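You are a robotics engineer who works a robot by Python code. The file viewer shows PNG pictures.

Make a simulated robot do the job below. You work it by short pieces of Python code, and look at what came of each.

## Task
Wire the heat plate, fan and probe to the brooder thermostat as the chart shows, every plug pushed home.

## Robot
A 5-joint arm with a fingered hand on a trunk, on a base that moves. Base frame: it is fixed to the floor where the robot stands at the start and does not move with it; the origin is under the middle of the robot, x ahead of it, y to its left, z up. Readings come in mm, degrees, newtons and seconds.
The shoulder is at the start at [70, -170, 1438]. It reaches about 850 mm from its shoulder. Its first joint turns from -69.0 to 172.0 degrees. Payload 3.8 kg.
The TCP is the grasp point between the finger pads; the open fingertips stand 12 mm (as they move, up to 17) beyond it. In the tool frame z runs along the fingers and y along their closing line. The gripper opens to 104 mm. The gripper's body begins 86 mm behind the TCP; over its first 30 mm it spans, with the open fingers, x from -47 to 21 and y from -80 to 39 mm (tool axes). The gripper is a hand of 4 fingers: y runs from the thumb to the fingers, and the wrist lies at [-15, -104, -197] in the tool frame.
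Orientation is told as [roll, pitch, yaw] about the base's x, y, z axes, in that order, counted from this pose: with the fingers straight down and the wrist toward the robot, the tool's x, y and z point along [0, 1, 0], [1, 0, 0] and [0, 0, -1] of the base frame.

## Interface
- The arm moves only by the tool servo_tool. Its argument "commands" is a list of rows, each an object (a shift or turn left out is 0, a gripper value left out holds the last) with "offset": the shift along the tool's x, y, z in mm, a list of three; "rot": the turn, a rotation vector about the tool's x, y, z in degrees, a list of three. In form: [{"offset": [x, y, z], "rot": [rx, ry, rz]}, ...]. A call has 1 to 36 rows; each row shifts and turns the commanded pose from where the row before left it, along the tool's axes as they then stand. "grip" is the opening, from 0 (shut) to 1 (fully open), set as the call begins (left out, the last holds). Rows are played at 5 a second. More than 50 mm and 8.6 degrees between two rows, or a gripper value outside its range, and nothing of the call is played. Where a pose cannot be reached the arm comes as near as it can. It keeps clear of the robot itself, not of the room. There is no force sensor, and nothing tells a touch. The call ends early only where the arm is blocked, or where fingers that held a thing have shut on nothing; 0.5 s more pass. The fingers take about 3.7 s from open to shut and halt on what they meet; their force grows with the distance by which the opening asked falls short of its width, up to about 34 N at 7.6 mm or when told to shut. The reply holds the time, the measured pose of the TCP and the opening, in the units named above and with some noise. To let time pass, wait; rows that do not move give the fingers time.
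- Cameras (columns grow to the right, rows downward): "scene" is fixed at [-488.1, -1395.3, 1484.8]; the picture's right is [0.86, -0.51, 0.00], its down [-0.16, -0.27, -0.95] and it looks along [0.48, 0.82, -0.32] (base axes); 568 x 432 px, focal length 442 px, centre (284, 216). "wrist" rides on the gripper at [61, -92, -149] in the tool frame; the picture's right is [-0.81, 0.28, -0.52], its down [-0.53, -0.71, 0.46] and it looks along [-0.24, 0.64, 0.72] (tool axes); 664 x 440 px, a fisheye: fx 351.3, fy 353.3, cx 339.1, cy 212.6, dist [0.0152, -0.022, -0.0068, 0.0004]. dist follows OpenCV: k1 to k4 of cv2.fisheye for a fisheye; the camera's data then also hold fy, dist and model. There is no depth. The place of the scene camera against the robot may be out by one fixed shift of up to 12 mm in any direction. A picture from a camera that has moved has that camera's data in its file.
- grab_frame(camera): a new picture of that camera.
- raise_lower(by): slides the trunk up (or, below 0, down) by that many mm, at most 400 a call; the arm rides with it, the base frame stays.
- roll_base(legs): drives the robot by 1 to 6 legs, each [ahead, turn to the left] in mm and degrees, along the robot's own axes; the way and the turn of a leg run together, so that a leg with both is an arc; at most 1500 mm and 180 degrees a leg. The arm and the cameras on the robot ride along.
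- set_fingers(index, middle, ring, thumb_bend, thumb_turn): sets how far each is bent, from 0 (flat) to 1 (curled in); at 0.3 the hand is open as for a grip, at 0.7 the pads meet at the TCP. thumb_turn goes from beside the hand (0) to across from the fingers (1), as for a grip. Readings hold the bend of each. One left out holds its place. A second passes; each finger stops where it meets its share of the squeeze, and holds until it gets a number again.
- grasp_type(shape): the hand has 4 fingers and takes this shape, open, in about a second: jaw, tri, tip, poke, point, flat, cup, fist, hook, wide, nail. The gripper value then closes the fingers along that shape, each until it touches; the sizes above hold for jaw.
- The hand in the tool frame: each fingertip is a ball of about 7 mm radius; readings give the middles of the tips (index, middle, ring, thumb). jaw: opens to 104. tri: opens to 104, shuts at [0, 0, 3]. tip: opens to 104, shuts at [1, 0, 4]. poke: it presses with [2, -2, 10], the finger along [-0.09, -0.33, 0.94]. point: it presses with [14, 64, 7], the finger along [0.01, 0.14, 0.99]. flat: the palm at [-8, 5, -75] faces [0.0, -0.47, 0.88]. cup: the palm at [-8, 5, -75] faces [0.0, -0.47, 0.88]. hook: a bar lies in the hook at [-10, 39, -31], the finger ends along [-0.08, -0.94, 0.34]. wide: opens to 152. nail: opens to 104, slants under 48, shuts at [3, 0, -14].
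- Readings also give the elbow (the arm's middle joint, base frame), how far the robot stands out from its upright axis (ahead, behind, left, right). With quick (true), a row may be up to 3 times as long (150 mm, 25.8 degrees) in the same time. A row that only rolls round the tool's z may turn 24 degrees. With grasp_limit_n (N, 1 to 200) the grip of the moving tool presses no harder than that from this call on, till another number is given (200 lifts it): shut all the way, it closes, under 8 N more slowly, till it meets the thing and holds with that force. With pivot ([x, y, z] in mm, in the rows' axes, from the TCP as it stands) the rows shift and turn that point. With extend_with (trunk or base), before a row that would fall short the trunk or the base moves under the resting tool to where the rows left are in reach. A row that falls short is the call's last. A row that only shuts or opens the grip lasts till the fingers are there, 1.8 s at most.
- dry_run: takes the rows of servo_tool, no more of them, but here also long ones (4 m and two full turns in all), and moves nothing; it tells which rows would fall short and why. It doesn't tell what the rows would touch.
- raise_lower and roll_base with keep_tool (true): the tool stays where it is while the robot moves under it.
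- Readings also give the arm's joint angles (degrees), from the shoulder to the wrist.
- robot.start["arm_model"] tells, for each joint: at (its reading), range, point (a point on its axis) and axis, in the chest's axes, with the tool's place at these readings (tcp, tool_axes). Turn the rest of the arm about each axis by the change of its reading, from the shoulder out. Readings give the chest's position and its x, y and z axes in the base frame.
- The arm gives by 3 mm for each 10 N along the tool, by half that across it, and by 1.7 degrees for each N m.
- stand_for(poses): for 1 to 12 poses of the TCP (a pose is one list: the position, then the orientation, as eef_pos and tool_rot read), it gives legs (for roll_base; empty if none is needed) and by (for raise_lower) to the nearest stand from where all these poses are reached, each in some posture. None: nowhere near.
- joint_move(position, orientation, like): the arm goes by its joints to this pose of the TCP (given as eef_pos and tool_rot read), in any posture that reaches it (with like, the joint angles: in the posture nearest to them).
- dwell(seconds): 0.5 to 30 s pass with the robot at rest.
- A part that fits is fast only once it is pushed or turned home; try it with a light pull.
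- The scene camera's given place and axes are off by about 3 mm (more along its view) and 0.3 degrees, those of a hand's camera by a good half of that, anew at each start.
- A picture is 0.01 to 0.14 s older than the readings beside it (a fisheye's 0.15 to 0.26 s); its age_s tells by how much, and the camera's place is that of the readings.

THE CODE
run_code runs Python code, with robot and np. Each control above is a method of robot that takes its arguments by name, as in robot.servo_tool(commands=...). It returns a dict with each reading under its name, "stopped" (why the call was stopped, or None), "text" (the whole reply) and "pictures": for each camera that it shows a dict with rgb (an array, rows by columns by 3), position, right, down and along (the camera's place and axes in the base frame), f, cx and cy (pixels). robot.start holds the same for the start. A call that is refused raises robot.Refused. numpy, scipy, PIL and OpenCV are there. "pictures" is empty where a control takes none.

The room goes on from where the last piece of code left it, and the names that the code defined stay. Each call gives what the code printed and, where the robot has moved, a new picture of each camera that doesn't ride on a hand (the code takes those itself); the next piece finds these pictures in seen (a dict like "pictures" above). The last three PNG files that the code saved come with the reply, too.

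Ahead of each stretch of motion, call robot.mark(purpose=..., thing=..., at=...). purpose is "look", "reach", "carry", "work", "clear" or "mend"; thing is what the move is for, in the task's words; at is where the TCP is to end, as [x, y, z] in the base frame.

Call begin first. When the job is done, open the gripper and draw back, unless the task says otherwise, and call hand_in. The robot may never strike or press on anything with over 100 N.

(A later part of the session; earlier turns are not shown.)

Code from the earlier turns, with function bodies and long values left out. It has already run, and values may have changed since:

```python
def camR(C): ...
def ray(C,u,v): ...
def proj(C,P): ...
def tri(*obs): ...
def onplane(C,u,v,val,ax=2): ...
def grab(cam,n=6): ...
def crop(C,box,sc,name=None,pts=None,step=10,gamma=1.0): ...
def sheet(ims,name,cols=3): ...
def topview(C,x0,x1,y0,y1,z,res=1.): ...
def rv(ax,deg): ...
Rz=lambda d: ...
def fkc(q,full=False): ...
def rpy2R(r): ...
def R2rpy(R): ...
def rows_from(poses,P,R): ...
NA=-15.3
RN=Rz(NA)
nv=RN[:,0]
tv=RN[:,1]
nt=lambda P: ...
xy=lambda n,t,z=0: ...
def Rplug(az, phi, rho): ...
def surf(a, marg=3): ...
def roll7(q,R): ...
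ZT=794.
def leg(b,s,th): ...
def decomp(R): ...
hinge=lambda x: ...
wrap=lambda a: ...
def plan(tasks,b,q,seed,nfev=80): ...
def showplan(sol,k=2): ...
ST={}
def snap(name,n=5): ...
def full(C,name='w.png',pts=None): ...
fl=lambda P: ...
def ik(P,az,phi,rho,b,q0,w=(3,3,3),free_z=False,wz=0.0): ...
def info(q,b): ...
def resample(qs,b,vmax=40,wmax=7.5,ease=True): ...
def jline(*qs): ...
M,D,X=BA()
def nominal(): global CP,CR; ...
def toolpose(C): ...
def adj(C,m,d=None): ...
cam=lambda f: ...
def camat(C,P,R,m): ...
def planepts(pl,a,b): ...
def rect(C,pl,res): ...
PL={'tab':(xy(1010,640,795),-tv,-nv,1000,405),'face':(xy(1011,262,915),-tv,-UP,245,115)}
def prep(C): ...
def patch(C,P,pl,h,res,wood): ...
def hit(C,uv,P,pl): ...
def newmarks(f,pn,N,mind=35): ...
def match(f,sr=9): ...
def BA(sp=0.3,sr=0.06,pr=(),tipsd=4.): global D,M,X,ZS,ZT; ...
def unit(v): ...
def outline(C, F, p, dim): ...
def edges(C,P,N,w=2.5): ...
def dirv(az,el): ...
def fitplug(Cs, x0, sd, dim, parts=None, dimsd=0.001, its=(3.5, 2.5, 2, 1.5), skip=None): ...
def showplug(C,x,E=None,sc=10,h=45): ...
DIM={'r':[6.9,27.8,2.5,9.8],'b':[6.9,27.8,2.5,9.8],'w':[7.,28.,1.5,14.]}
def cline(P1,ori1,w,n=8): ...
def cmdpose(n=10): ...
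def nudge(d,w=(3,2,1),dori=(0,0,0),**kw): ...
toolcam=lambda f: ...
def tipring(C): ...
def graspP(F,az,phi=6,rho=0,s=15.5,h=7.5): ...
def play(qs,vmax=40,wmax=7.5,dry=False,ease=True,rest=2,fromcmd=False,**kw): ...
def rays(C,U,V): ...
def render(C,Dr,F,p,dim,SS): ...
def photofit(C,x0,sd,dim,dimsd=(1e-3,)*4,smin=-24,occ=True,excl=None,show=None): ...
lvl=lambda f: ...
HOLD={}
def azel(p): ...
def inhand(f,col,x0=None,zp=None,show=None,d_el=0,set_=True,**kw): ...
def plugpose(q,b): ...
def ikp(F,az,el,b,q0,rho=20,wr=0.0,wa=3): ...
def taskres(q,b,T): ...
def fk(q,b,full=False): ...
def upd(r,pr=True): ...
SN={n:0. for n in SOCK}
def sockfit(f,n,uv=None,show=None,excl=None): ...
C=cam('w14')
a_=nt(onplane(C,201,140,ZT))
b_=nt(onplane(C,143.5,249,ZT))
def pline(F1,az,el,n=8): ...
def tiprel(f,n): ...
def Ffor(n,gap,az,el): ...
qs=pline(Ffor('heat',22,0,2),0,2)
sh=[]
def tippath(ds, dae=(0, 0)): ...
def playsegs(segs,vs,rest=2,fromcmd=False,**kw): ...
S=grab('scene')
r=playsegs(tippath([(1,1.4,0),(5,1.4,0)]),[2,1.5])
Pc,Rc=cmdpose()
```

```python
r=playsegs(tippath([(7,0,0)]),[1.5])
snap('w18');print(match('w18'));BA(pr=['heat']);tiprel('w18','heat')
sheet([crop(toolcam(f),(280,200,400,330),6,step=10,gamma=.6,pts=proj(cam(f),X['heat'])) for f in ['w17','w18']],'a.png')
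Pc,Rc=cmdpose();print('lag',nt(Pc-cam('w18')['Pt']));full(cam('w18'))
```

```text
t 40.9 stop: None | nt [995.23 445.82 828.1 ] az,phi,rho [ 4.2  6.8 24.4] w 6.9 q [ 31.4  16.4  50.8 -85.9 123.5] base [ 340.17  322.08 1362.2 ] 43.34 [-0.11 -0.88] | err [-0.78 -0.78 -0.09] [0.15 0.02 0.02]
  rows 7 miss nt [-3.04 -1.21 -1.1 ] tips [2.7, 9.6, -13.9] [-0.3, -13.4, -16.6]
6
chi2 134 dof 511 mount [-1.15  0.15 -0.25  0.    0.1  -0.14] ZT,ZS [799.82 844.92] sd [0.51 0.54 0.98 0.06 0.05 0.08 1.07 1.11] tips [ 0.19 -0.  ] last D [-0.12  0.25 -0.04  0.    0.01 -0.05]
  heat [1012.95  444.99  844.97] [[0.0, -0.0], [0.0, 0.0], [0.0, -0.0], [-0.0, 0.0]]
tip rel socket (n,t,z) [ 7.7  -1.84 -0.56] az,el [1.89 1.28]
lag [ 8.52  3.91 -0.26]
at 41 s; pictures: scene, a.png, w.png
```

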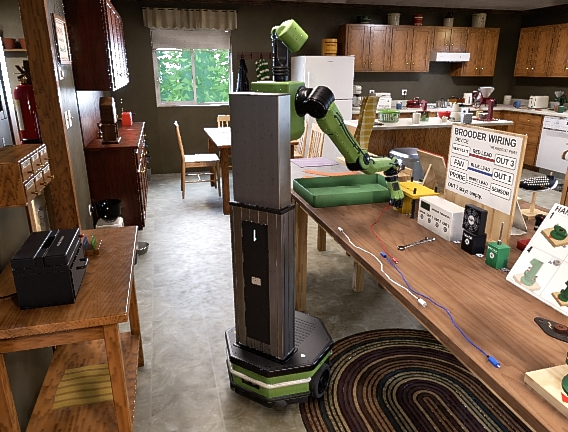

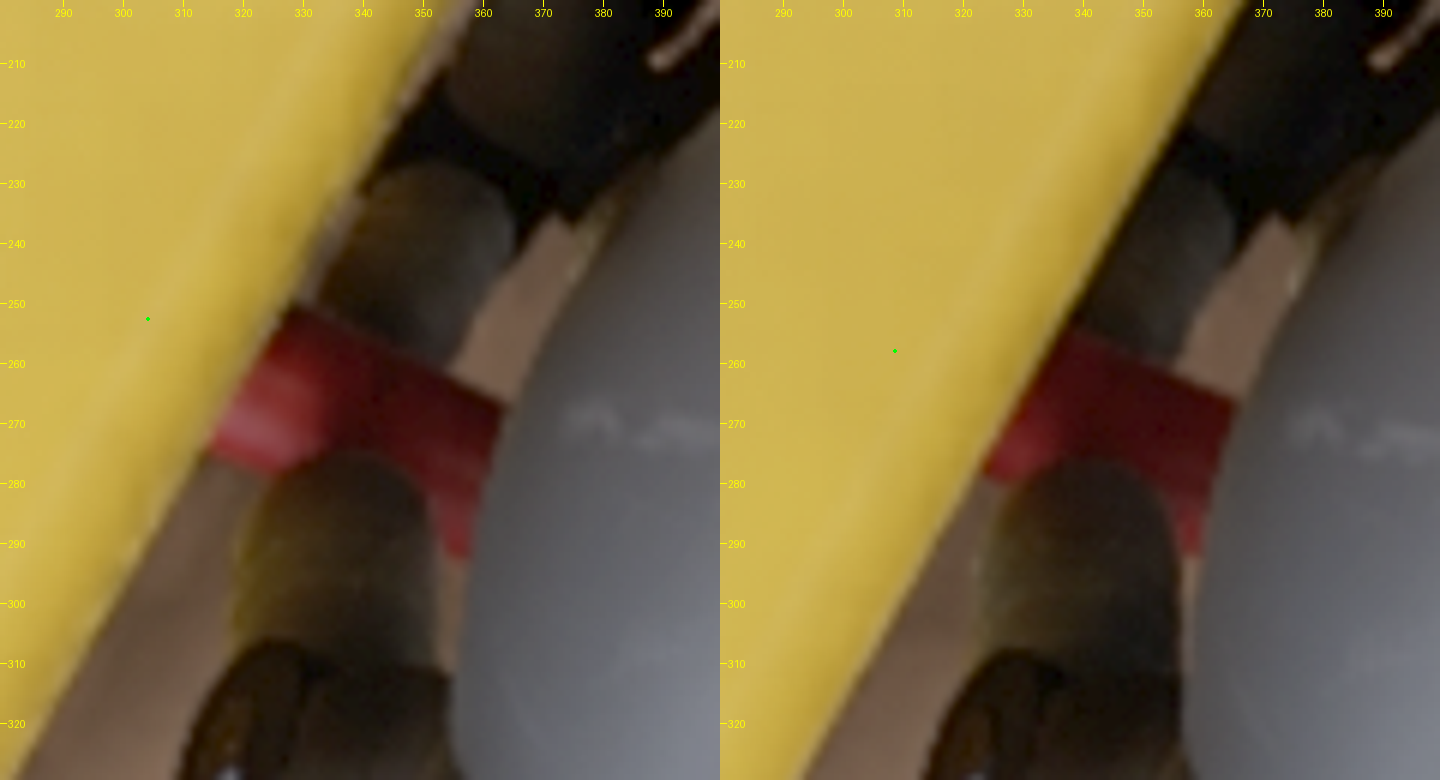

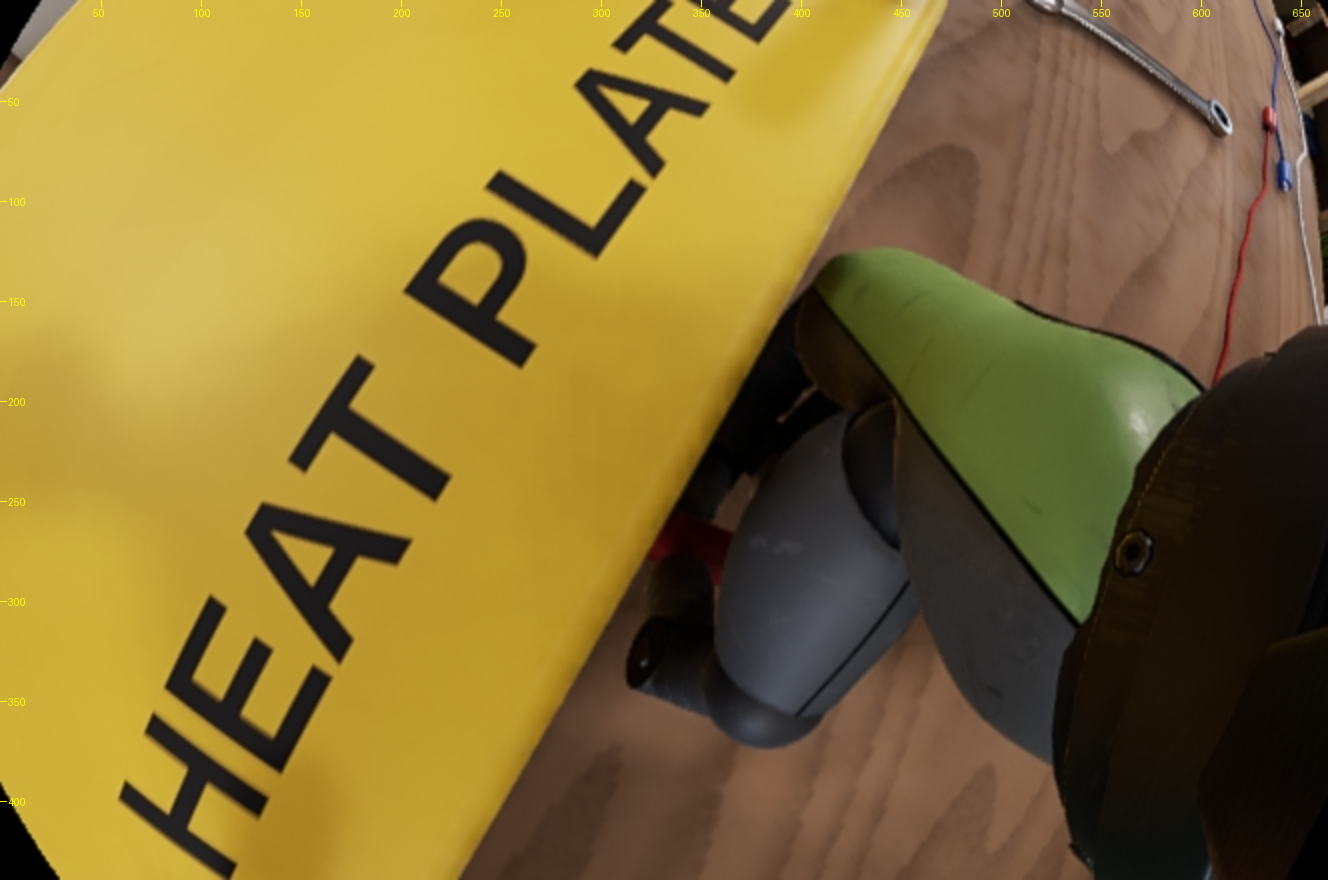

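```python
r=playsegs(tippath([(0,3.2,0.3)]),[1.1])
def axispts(f,n): 
    C=cam(f);nn=dirv(NA+SN[n],0);P,N,K=outline(C,X[n],nn,DIM[HOLD['col']]);return np.vstack([proj(C,X[n]),proj(C,P[np.isin(K,['sideA','sideB','front','rear'])])])
def look(f,n,prev):
    snap(f);print(match(f));BA(pr=[n]);tiprel(f,n)
    sheet([crop(toolcam(g),(280,200,400,330),6,step=10,gamma=.6,pts=axispts(g,n)) for g in [prev,f]],'a.png')
    Pc,Rc=cmdpose();print('lag',nt(Pc-cam(f)['Pt']))
look('w19','heat','w18')
```

```text
t 42.0 stop: None | nt [995.4  448.25 828.3 ] az,phi,rho [ 4.1  6.6 24.3] w 6.9 q [ 31.6  16.2  50.4 -85.9 123.6] base [ 340.63  321.89 1362.2 ] 43.32 [-0.09 -0.88] | err [ 0.61 -0.15  1.16] [-0.05 -0.04  0.11]
  rows 5 miss nt [ 0.17 -0.84 -0.12] tips [2.9, 10.4, -12.8] [1.3, -13.2, -15.6]
6
chi2 137 dof 523 mount [-1.17  0.18 -0.21 -0.    0.1  -0.14] ZT,ZS [799.71 844.82] sd [0.51 0.53 0.98 0.06 0.05 0.07 1.06 1.1 ] tips [ 0.18 -0.02] last D [-0.25  0.05  0.09 -0.01  0.01 -0.05]
  heat [1013.05  445.02  844.86] [[0.0, -0.0], [0.0, 0.0], [0.0, -0.0], [-0.0, 0.0]]
tip rel socket (n,t,z) [ 7.8  -0.04 -0.78] az,el [1.82 1.08]
lag [8.01 5.14 0.12]
at 42 s; pictures: scene, a.png
```

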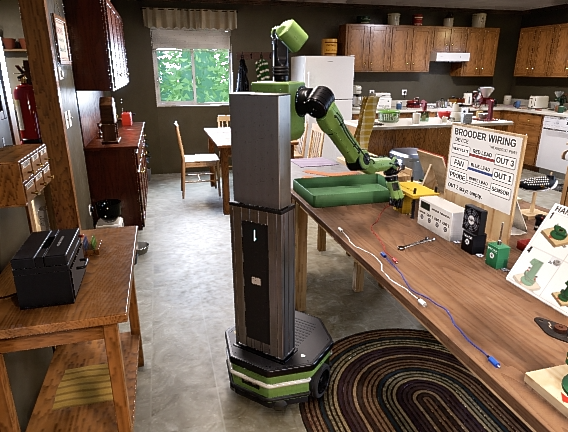

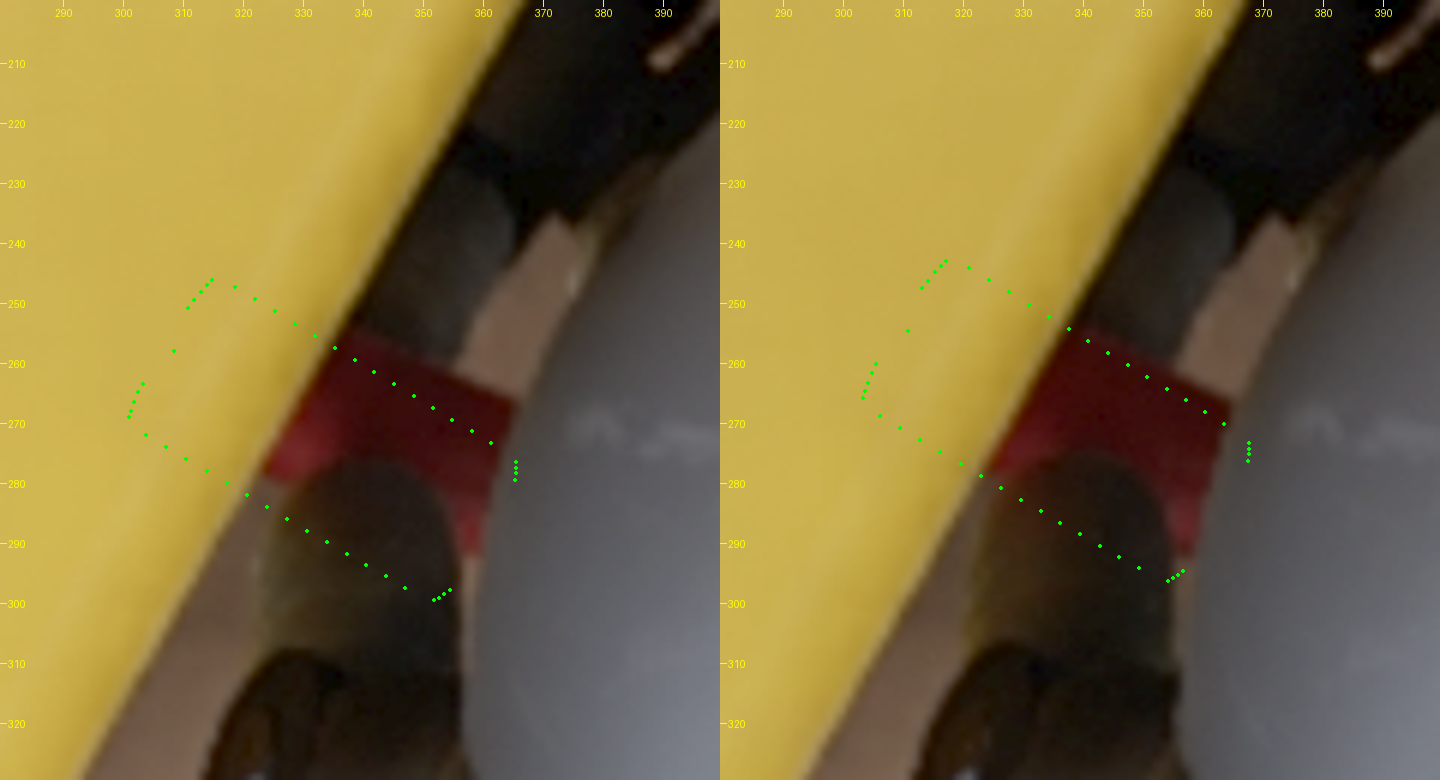

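```python
print(ST['r']['text'])
r=playsegs(tippath([(-12,-4,0)]),[3])
look('w20','heat','w19')
```

```text
t: 42.0
eef_pos: [1078.4, 169.7, 828.3]
tool_rot: [6.6, 24.3, -101.2]
gripper_width: 6.9
shape: nail
bend: [0.75, 1.0, 1.0, 0.5, 1.0]
fingertips: [[2.9, 10.4, -12.8], [-7.7, -2.4, -58.2], [-25.1, -4.2, -65.6], [1.3, -13.2, -15.6]]
joint angles: [31.6, 16.2, 0.0, 50.4, 0.0, -85.9, 123.6]
elbow: [791.2, 119.8, 1099.4]
joints allow a turn about the tool's z of: [0.0, 0.0]
trunk travel left (down, up): [-814.0, 126.0]
robot x, y, heading: [432.3, 233.8, 27.9]
stands out: [612.0, 275.0, 309.0, 417.0]
chest position: [413.5, 220.6, 1362.2]
chest axes: [[0.8827, 0.4696, 0.0153], [-0.4697, 0.8828, -0.0016], [-0.0143, -0.0057, 0.9999]]
t 43.5 stop: None | nt [992.06 447.95 831.3 ] az,phi,rho [ 4.3  7.  24.3] w 6.7 q [ 29.8  16.2  54.5 -87.7 124. ] base [ 343.77  322.54 1363.8 ] 43.33 [-0.01 -0.75] | err [-0.21 -0.56 -0.71] [-0.04  0.06 -0.03]
  rows 7 miss nt [8.65 3.81 3.03] tips [3.7, 9.1, -14.2] [5.3, -13.1, -14.5]
6
chi2 143 dof 535 mount [-1.25  0.21 -0.18 -0.01  0.1  -0.13] ZT,ZS [799.67 844.76] sd [0.51 0.53 0.98 0.06 0.05 0.07 1.06 1.1 ] tips [ 0.08 -0.11] last D [-0.18  0.3  -0.18  0.03 -0.01 -0.05]
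  heat [1013.08  444.87  844.81] [[0.0, -0.0], [0.0, 0.0], [0.0, -0.0], [-0.0, 0.0]]
tip rel socket (n,t,z) [5.06 0.22 1.65] az,el [1.95 1.51]
lag [-1.18  0.99 -2.23]
at 44 s; pictures: scene, a.png
```

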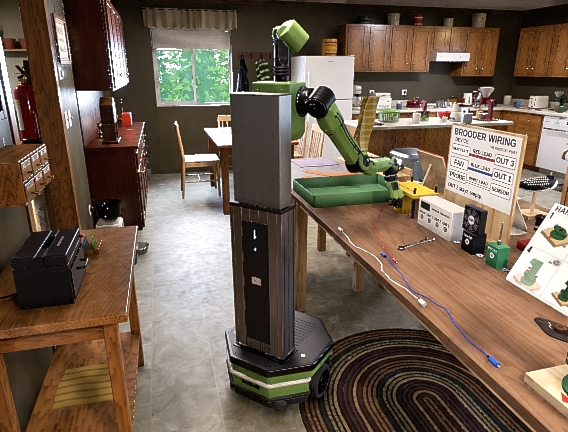

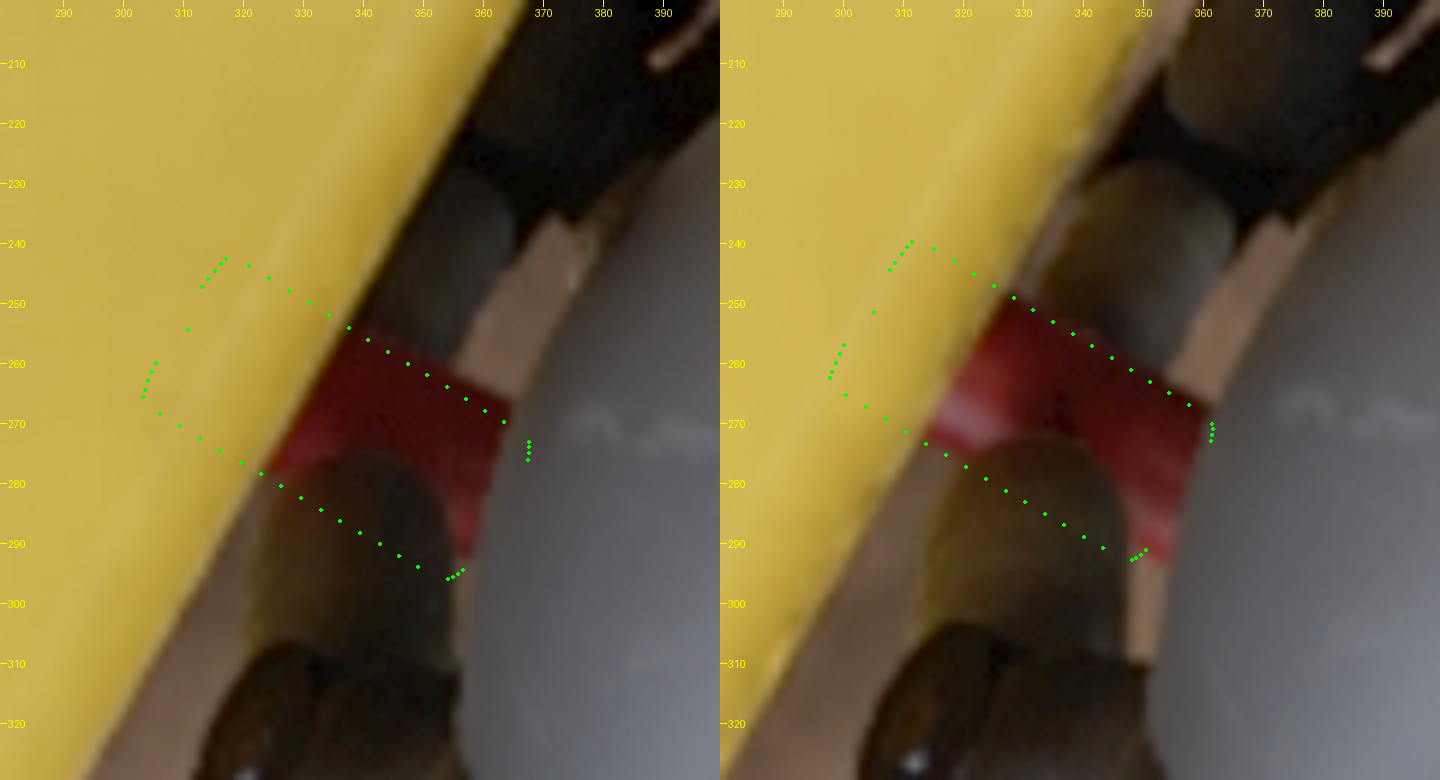

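```python
r=playsegs(tippath([(17,8,1)]),[2.5],grip=0,grasp_limit_n=22)
look('w21','heat','w20')
```

```text
t 45.6 stop: None | nt [997.75 451.79 829.5 ] az,phi,rho [ 3.7  6.7 24.7] w 7.8 q [ 32.8  16.1  48.4 -84.9 123.8] base [ 340.05  321.01 1364.  ] 43.31 [-0.08 -0.91] | err [-0.29  0.85  0.07] [-0.03 -0.04  0.05]
  rows 10 miss nt [-11.3   -4.37  -2.86] tips [3.2, 10.0, -13.8] [0.1, -12.5, -16.9]
6
chi2 146 dof 547 mount [-1.29  0.24 -0.15 -0.01  0.1  -0.13] ZT,ZS [799.64 844.71] sd [0.51 0.53 0.98 0.06 0.05 0.07 1.06 1.1 ] tips [ 0.04 -0.15] last D [-0.14  0.16 -0.1   0.02 -0.01 -0.02]
  heat [1013.11  444.8   844.77] [[0.0, -0.0], [0.0, 0.0], [0.0, -0.0], [-0.0, 0.0]]
tip rel socket (n,t,z) [10.37  2.86 -0.53] az,el [1.42 1.14]
lag [10.4   5.73  0.63]
at 46 s; pictures: scene, a.png
```

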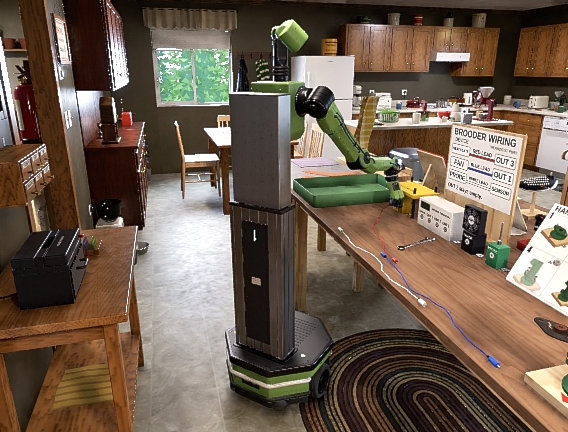

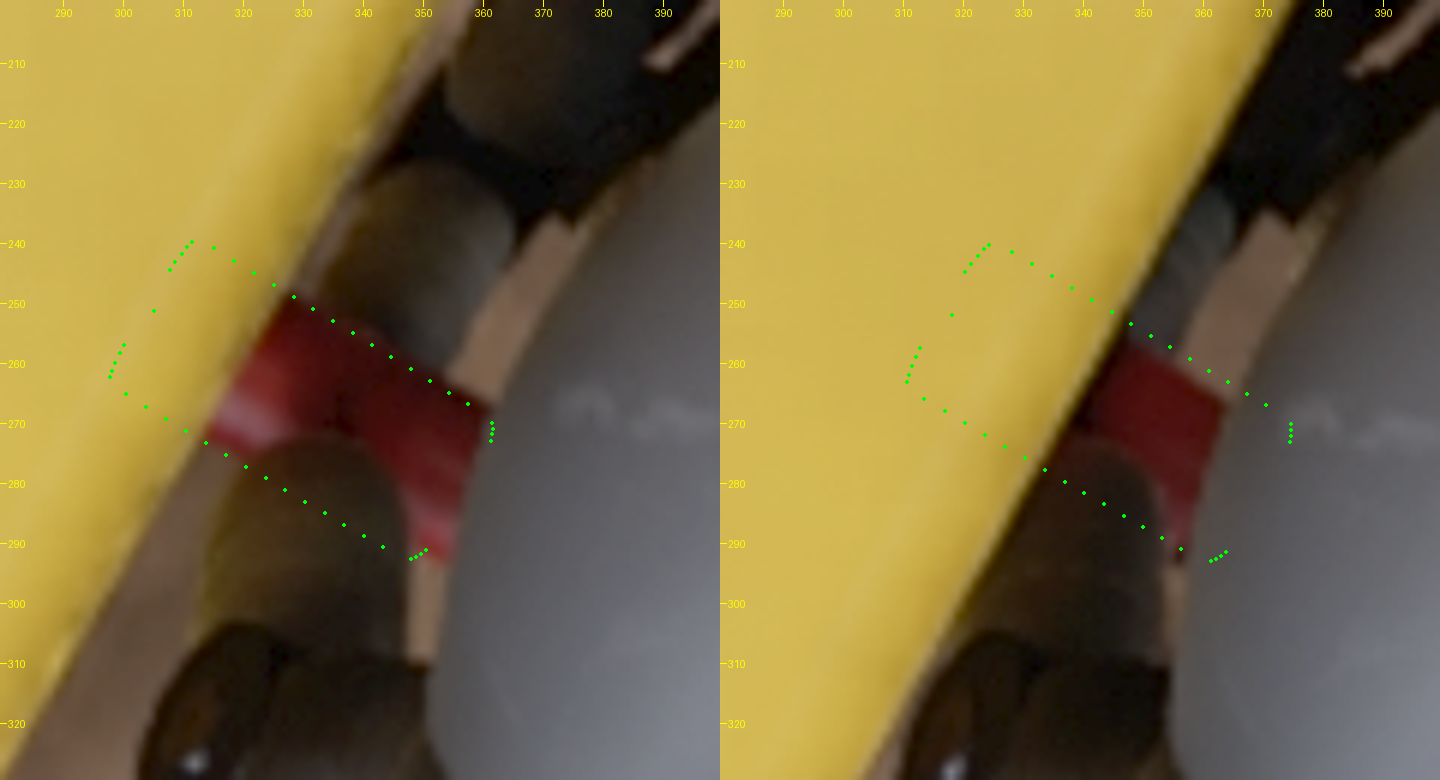

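```python
r=playsegs(tippath([(5,-0.5,0)]),[2.])
snap('w22');match('w22');BA();tiprel('w22','heat');Pc,Rc=cmdpose();lag=nt(Pc-cam('w22')['Pt']);print(lag)
r=playsegs(tippath([(-lag[0]-6,-lag[1]-2,0)]),[4])
look('w23','heat','w22')
```

```text
t 46.7 stop: None | nt [998.83 450.12 829.2 ] az,phi,rho [ 3.7  6.7 24.7] w 7.5 q [ 33.4  16.2  47.3 -84.3 123.6] base [ 338.35  321.89 1363.7 ] 43.34 [-0.12 -0.93] | err [-1.37 -1.62 -0.47] [-0.05  0.06  0.  ]
  rows 5 miss nt [-3.92 -1.18 -0.3 ] tips [3.2, 10.0, -13.8] [-1.4, -12.4, -16.4]
chi2 152 dof 559 mount [-1.33  0.24 -0.13 -0.02  0.1  -0.12] ZT,ZS [799.66 844.72] sd [0.51 0.53 0.98 0.06 0.05 0.07 1.06 1.1 ] tips [ 0.01 -0.2 ] last D [ 0.23  0.17 -0.24  0.03 -0.01  0.  ]
tip rel socket (n,t,z) [12.48  2.26 -0.72] az,el [1.46 1.17]
[13.58  6.19  0.98]
t 48.5 stop: None | nt [995.01 449.28 831.3 ] az,phi,rho [ 4.   6.8 24.3] w 7.4 q [ 30.9  16.3  52.6 -87.  123.9] base [ 342.89  323.13 1364.  ] 43.33 [-0.01 -0.7 ] | err [-0.19 -0.06 -0.59] [-0.04  0.09 -0.  ]
  rows 8 miss nt [15.76  7.57  2.16] tips [3.6, 10.1, -13.0] [0.5, -12.3, -15.7]
6
chi2 158 dof 571 mount [-1.37  0.25 -0.14 -0.02  0.09 -0.12] ZT,ZS [799.69 844.71] sd [0.51 0.53 0.98 0.06 0.05 0.07 1.06 1.1 ] tips [-0.02 -0.23] last D [ 0.39 -0.01 -0.3   0.05 -0.05  0.04]
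  heat [1012.93  444.65  844.79] [[0.0, -0.0], [0.0, 0.0], [0.0, -0.0], [-0.0, 0.0]]
tip rel socket (n,t,z) [8.75 1.1  1.63] az,el [1.77 1.33]
lag [-2.06 -0.94 -1.34]
at 49 s; pictures: scene, a.png
```

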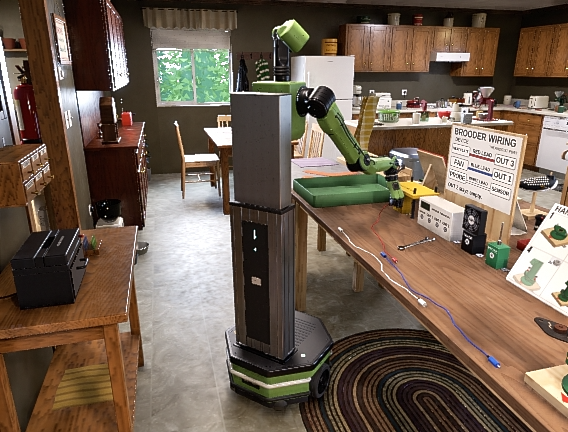

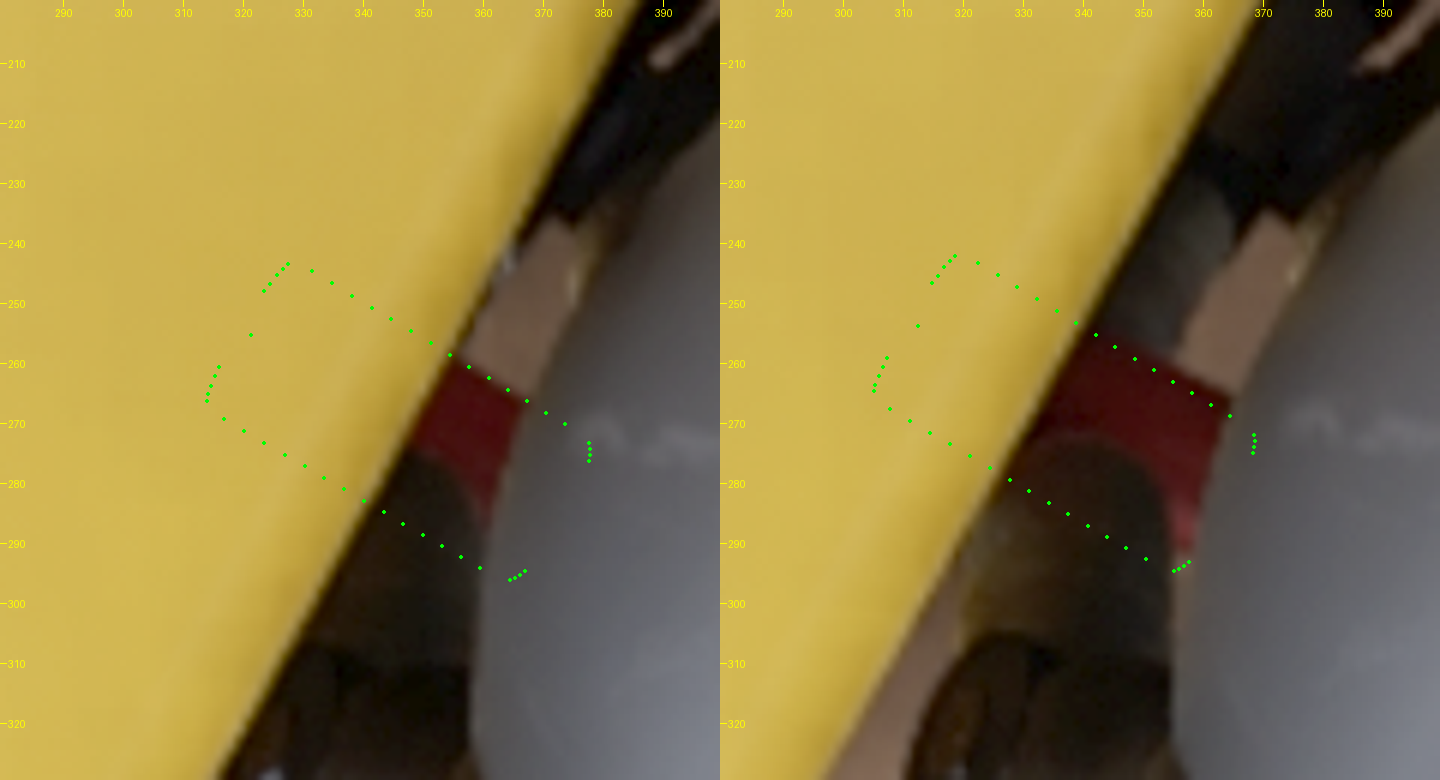

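```python
robot.mark(purpose='clear',thing='red plug in the heat plate',at=fl(ST['P']+xy(-20,0,2)))
r=upd(robot.servo_tool(commands=[{'offset':[0,0,0]}],grip=0.27))
r=playsegs(tippath([(-18,0,3)]),[7])
look('w24','heat','w23')
crop(cam('w24'),(250,190,390,330),8,'b.png',gamma=.6,pts=axispts('w24','heat'))
```

```text
t 50.0 stop: None | nt [992.63 446.24 830.4 ] az,phi,rho [ 3.7  6.7 24.1] w 28.2 q [ 30.4  16.3  53.1 -87.4 124.2] base [ 342.6   321.91 1363.9 ] 43.32 [-0.01 -0.78] | err [ 0.03  0.02 -0.33] [-0.06  0.01  0.02]
t 51.2 stop: None | nt [975.02 447.34 831.3 ] az,phi,rho [ 3.7  6.7 24.1] w 27.8 q [ 26.9  15.6  59.8 -90.6 125.4] base [ 342.7   321.94 1363.9 ] 43.32 [-0.02 -0.77] | err [-0.4  -0.68 -1.55] [-0.17  0.11 -0.  ]
  rows 5 miss nt [ 0.39  1.11 -2.09] tips [2.4, 21.0, -13.1] [1.8, -21.6, -15.3]
6
chi2 162 dof 583 mount [-1.38  0.32 -0.13 -0.02  0.1  -0.12] ZT,ZS [799.69 844.73] sd [0.5  0.53 0.98 0.06 0.05 0.07 1.06 1.1 ] tips [-0.07 -0.13] last D [-0.32  0.07  0.1  -0.01  0.02 -0.04]
  heat [1013.01  444.64  844.79] [[0.0, -0.0], [0.0, 0.0], [0.0, -0.0], [-0.0, 0.0]]
tip rel socket (n,t,z) [-11.98  -0.15   2.44] az,el [1.47 1.21]
lag [0.21 0.39 0.55]
at 51 s; pictures: scene, a.png, b.png
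```

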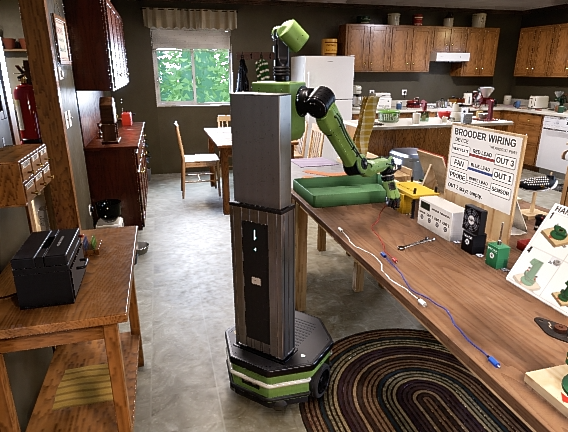

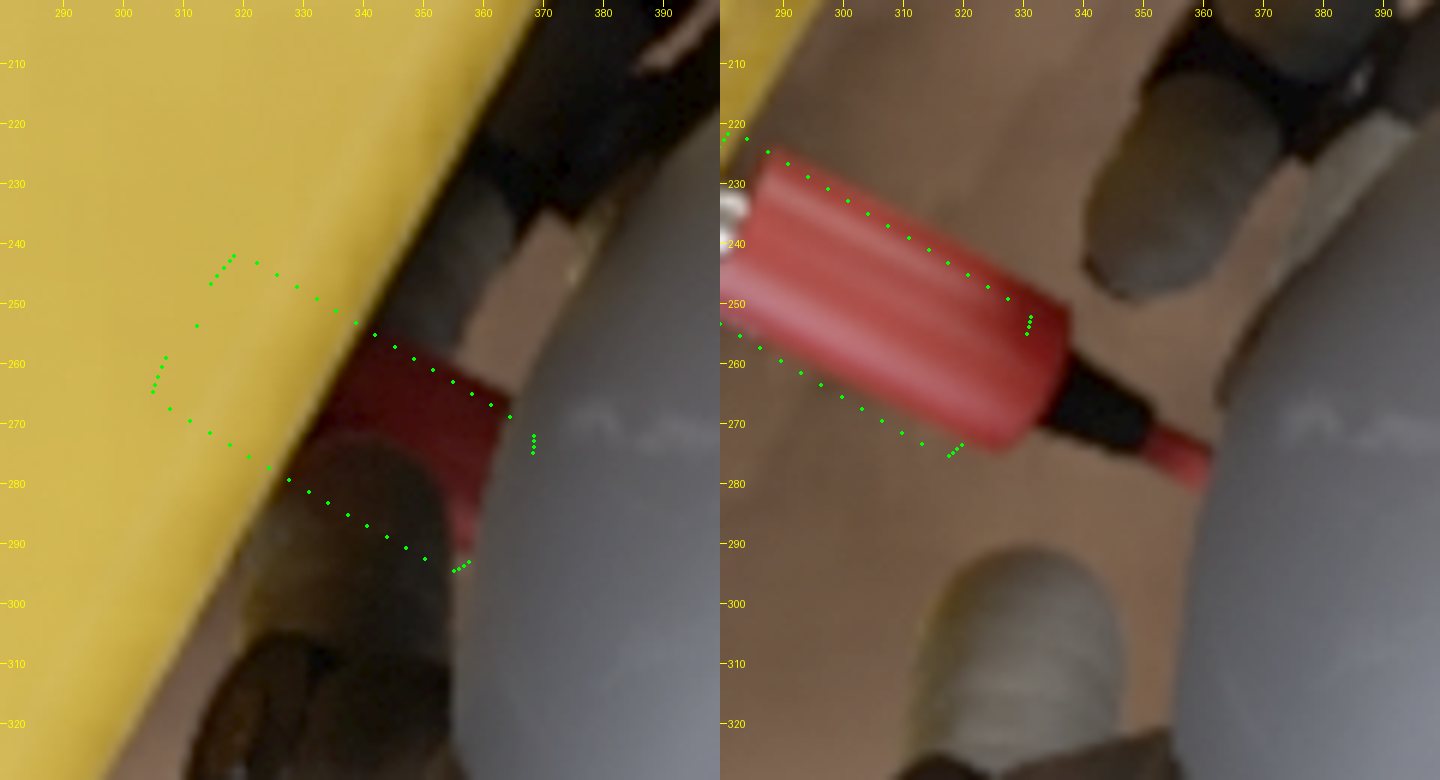

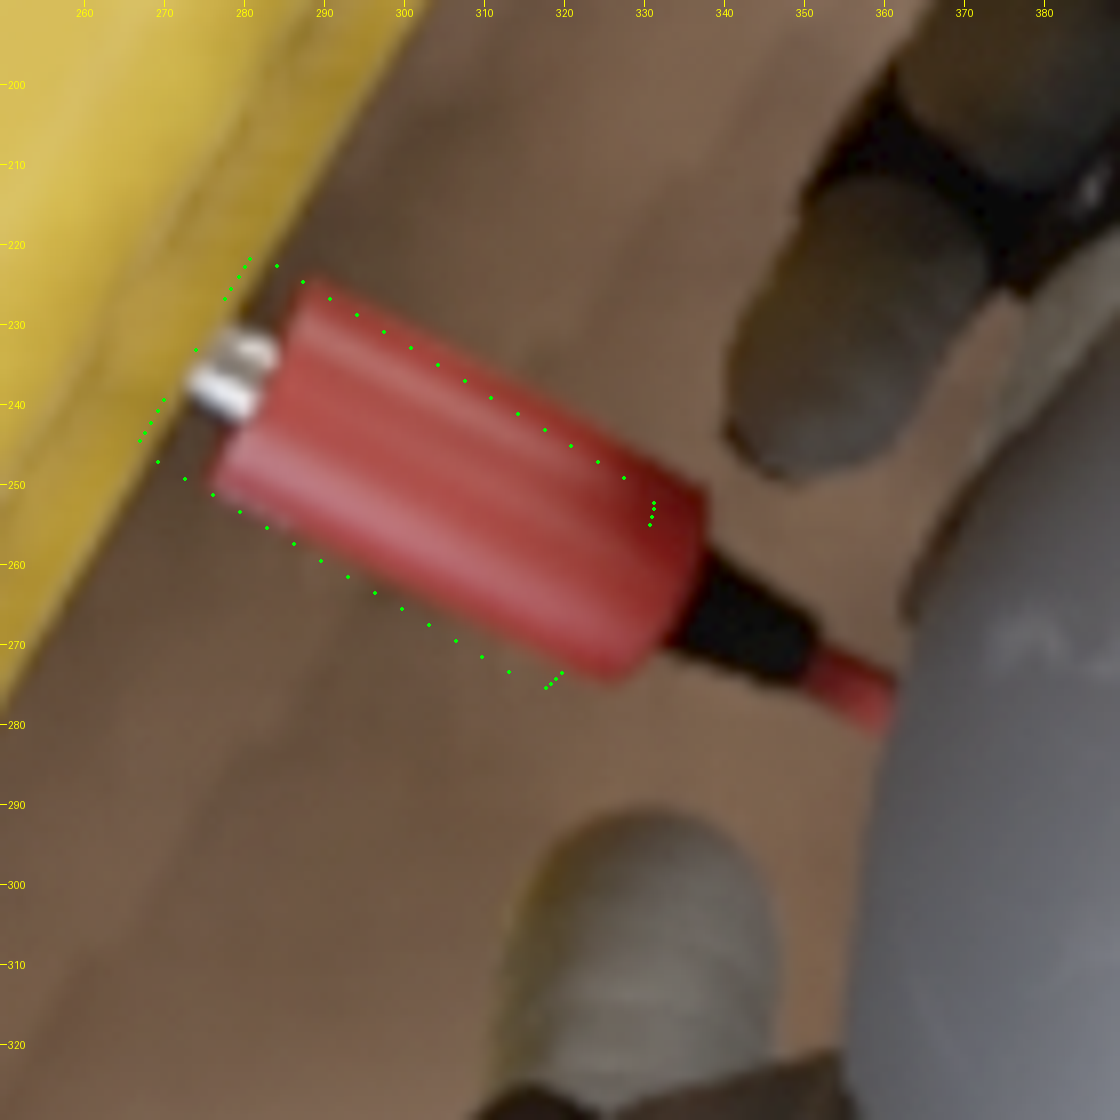

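```python
def seat(f,n,col,gap0=0,daz=0,show=None,excl=None,smin=-26):
    C=cam(f);nn=dirv(NA+SN[n],0);x0=np.r_[X[n]-nn*gap0,NA+SN[n]+daz,0]
    x,E,rms=fitplug([C],x0,[3,3,.05,8,.05],DIM[col],parts=['sideA','sideB','rear'])
    print(f,n,'front of body rel. socket',nt(x[:3]-X[n]),'az',x[3]-NA,'rms',rms)
    if show is not None: show.append(showplug(C,x,E[0],7,50))
    return x
sh=[];xs=seat('w24','heat','r',4.4,3,sh)
C=cam('w24');x,e=photofit(C,xs[:5],[2,2,.001,8,8],[6.8,28,2.7,9.4],occ=False,excl=lambda U,V:(U-276)+(V-233)*.55<0,show=sh);print(nt(x[:3]-X['heat']),x[3]-NA,x[4],e)
sheet(sh,'a.png',1)
rear=x[:3]-28*dirv(*x[3:5]);print('rear in tool',C['Rt'].T@(rear-C['Pt']))
```

```text
w24 heat front of body rel. socket [-3.39 -0.39  0.  ] az 4.660661803258737 rms 0.26969321922514666
[-4.45 -0.01  0.  ] 3.991687210094602 -0.6108094467864932 2.1363184069406227
rear in tool [  6.68  -0.45 -13.47]
at 51 s; pictures: a.png
```

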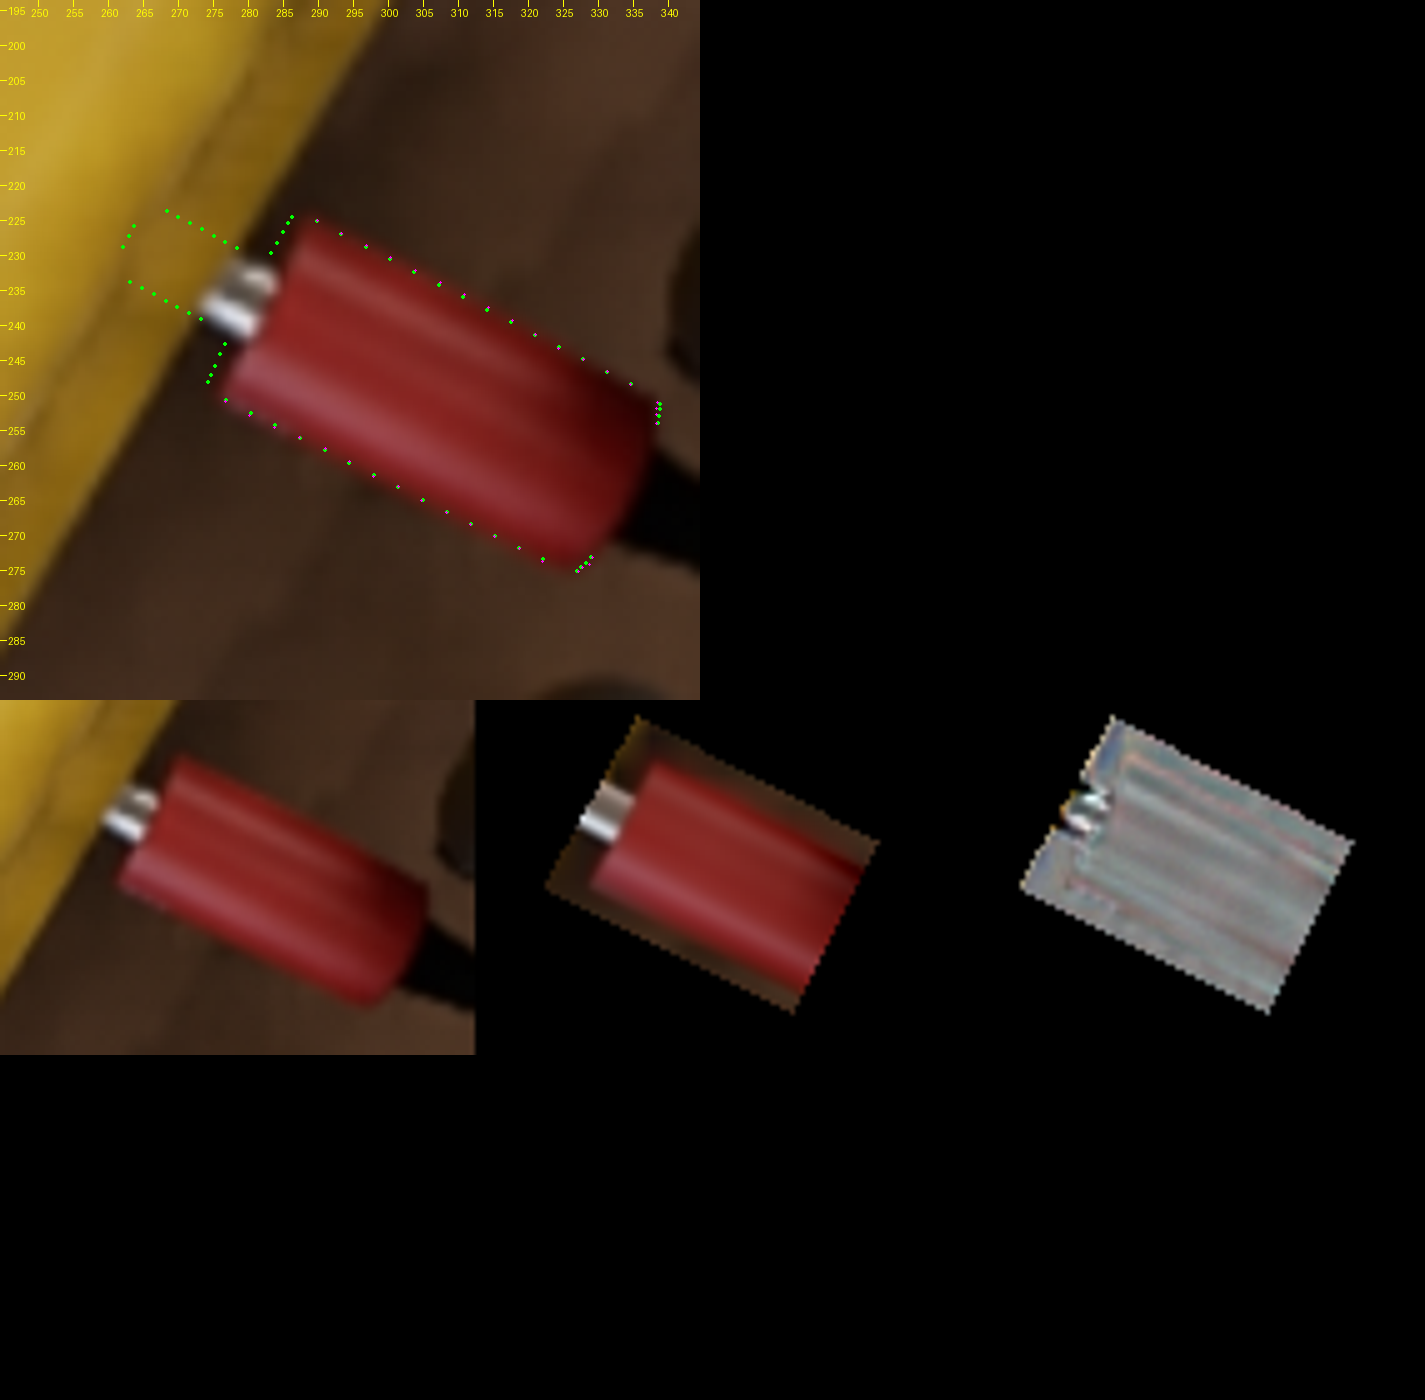

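```python
robot.mark(purpose='work',thing='red plug into the heat plate',at=fl(ST['P']+xy(6,1,0)))
r=playsegs(tippath([(-1,0,-1)]),[7],rest=0,grip=0,grasp_limit_n=15)
r=upd(robot.servo_tool(commands=[{'offset':[0,0,0]}]*2))
snap('w25');match('w25');BA()
r=playsegs(tippath([(13,6.5,0.5)]),[2.5])
snap('w26');print(match('w26'));BA();tiprel('w26','heat');Pc,Rc=cmdpose();print('lag',nt(Pc-cam('w26')['Pt']))
sheet([crop(cam(f),(260,190,380,330),6,gamma=.6,pts=axispts(f,'heat')) for f in ['w25','w26']],'a.png')
```

```text
t 51.9 stop: None | nt [973.26 447.68 831.7 ] az,phi,rho [ 3.7  6.7 24.1] w 18.3 q [ 26.7  15.6  59.9 -90.6 125.4] base [ 342.6   321.91 1363.9 ] 43.32 [-0.02 -0.78] | err [-0.66  0.71 -0.04] [-0.11  0.03 -0.03]
  rows 1 miss nt [-0.75  0.34  1.4 ] tips [3.1, 13.9, -13.2] [3.3, -16.9, -15.1]
t 52.8 stop: None | nt [973.89 447.65 831.3 ] az,phi,rho [ 3.7  6.7 24.2] w 5.9 q [ 26.7  15.6  59.9 -90.6 125.4] base [ 342.53  321.79 1363.9 ] 43.32 [-0.02 -0.78] | err [-0.01  0.56 -0.49] [-0.01  0.01 -0.03]
chi2 163 dof 595 mount [-1.34  0.26 -0.15 -0.01  0.09 -0.12] ZT,ZS [799.7  844.74] sd [0.5  0.52 0.98 0.06 0.05 0.07 1.06 1.1 ] tips [ 0.   -0.16] last D [ 0.16 -0.22  0.15 -0.03  0.    0.04]
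t 54.5 stop: None | nt [977.66 449.41 830.7 ] az,phi,rho [ 3.5  6.5 24.5] w 0.6 q [ 28.7  15.5  56.3 -89.1 125. ] base [ 339.1   321.06 1363.4 ] 43.32 [-0.08 -0.91] | err [-0.99 -1.09 -0.59] [ 0.03 -0.01 -0.08]
  rows 8 miss nt [-9.23 -4.88 -1.14] tips [4.4, 7.1, -12.4] [1.3, -9.5, -15.6]
6
chi2 168 dof 607 mount [-1.31  0.18 -0.19 -0.01  0.09 -0.12] ZT,ZS [799.73 844.78] sd [0.5  0.52 0.98 0.06 0.05 0.07 1.06 1.09] tips [ 0.06 -0.21] last D [ 0.44 -0.23  0.05 -0.01 -0.    0.07]
tip rel socket (n,t,z) [-8.76  2.1   1.43] az,el [1.51 0.98]
lag [8.97 4.27 1.22]
at 55 s; pictures: scene, a.png
```

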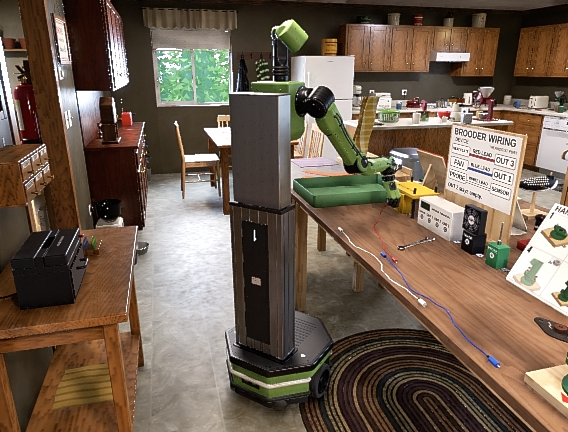

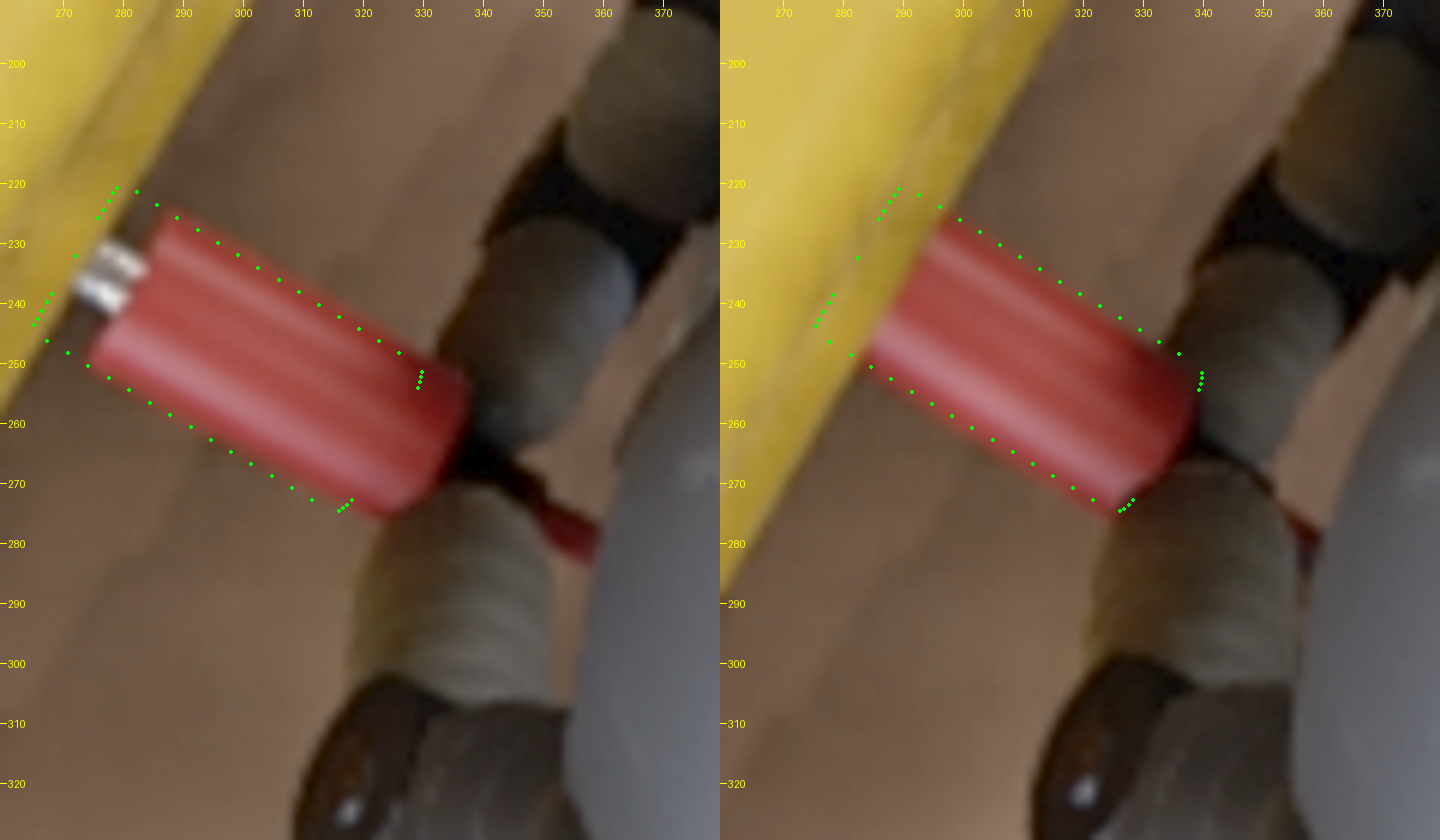

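```python
r=playsegs(tippath([(-13.5,-6.3,0)]),[4])
snap('w27');print(match('w27'));BA();tiprel('w27','heat');Pc,Rc=cmdpose();print('lag',nt(Pc-cam('w27')['Pt']))
sheet([crop(cam(f),(260,190,380,330),6,gamma=.6,pts=axispts(f,'heat')) for f in ['w26','w27']],'a.png')
```

```text
t 56.0 stop: None | nt [977.6  448.14 832.4 ] az,phi,rho [ 3.8  6.8 24.3] w 0.1 q [ 26.9  15.7  59.8 -90.6 125.3] base [ 343.8   321.31 1363.1 ] 43.32 [ 0.01 -0.75] | err [1.38 1.31 0.54] [ 0.08 -0.04  0.01]
  rows 6 miss nt [13.43  5.16  1.73] tips [3.9, 5.7, -12.9] [4.1, -9.7, -15.7]
6
chi2 176 dof 619 mount [-1.38  0.22 -0.16 -0.01  0.09 -0.12] ZT,ZS [799.71 844.74] sd [0.5  0.52 0.98 0.06 0.05 0.07 1.06 1.09] tips [-0.03 -0.25] last D [-0.11  0.39 -0.32  0.06 -0.03 -0.05]
tip rel socket (n,t,z) [-10.18  -0.22   2.66] az,el [1.51 1.31]
lag [-3.12  0.24 -0.13]
at 56 s; pictures: scene, a.png
```

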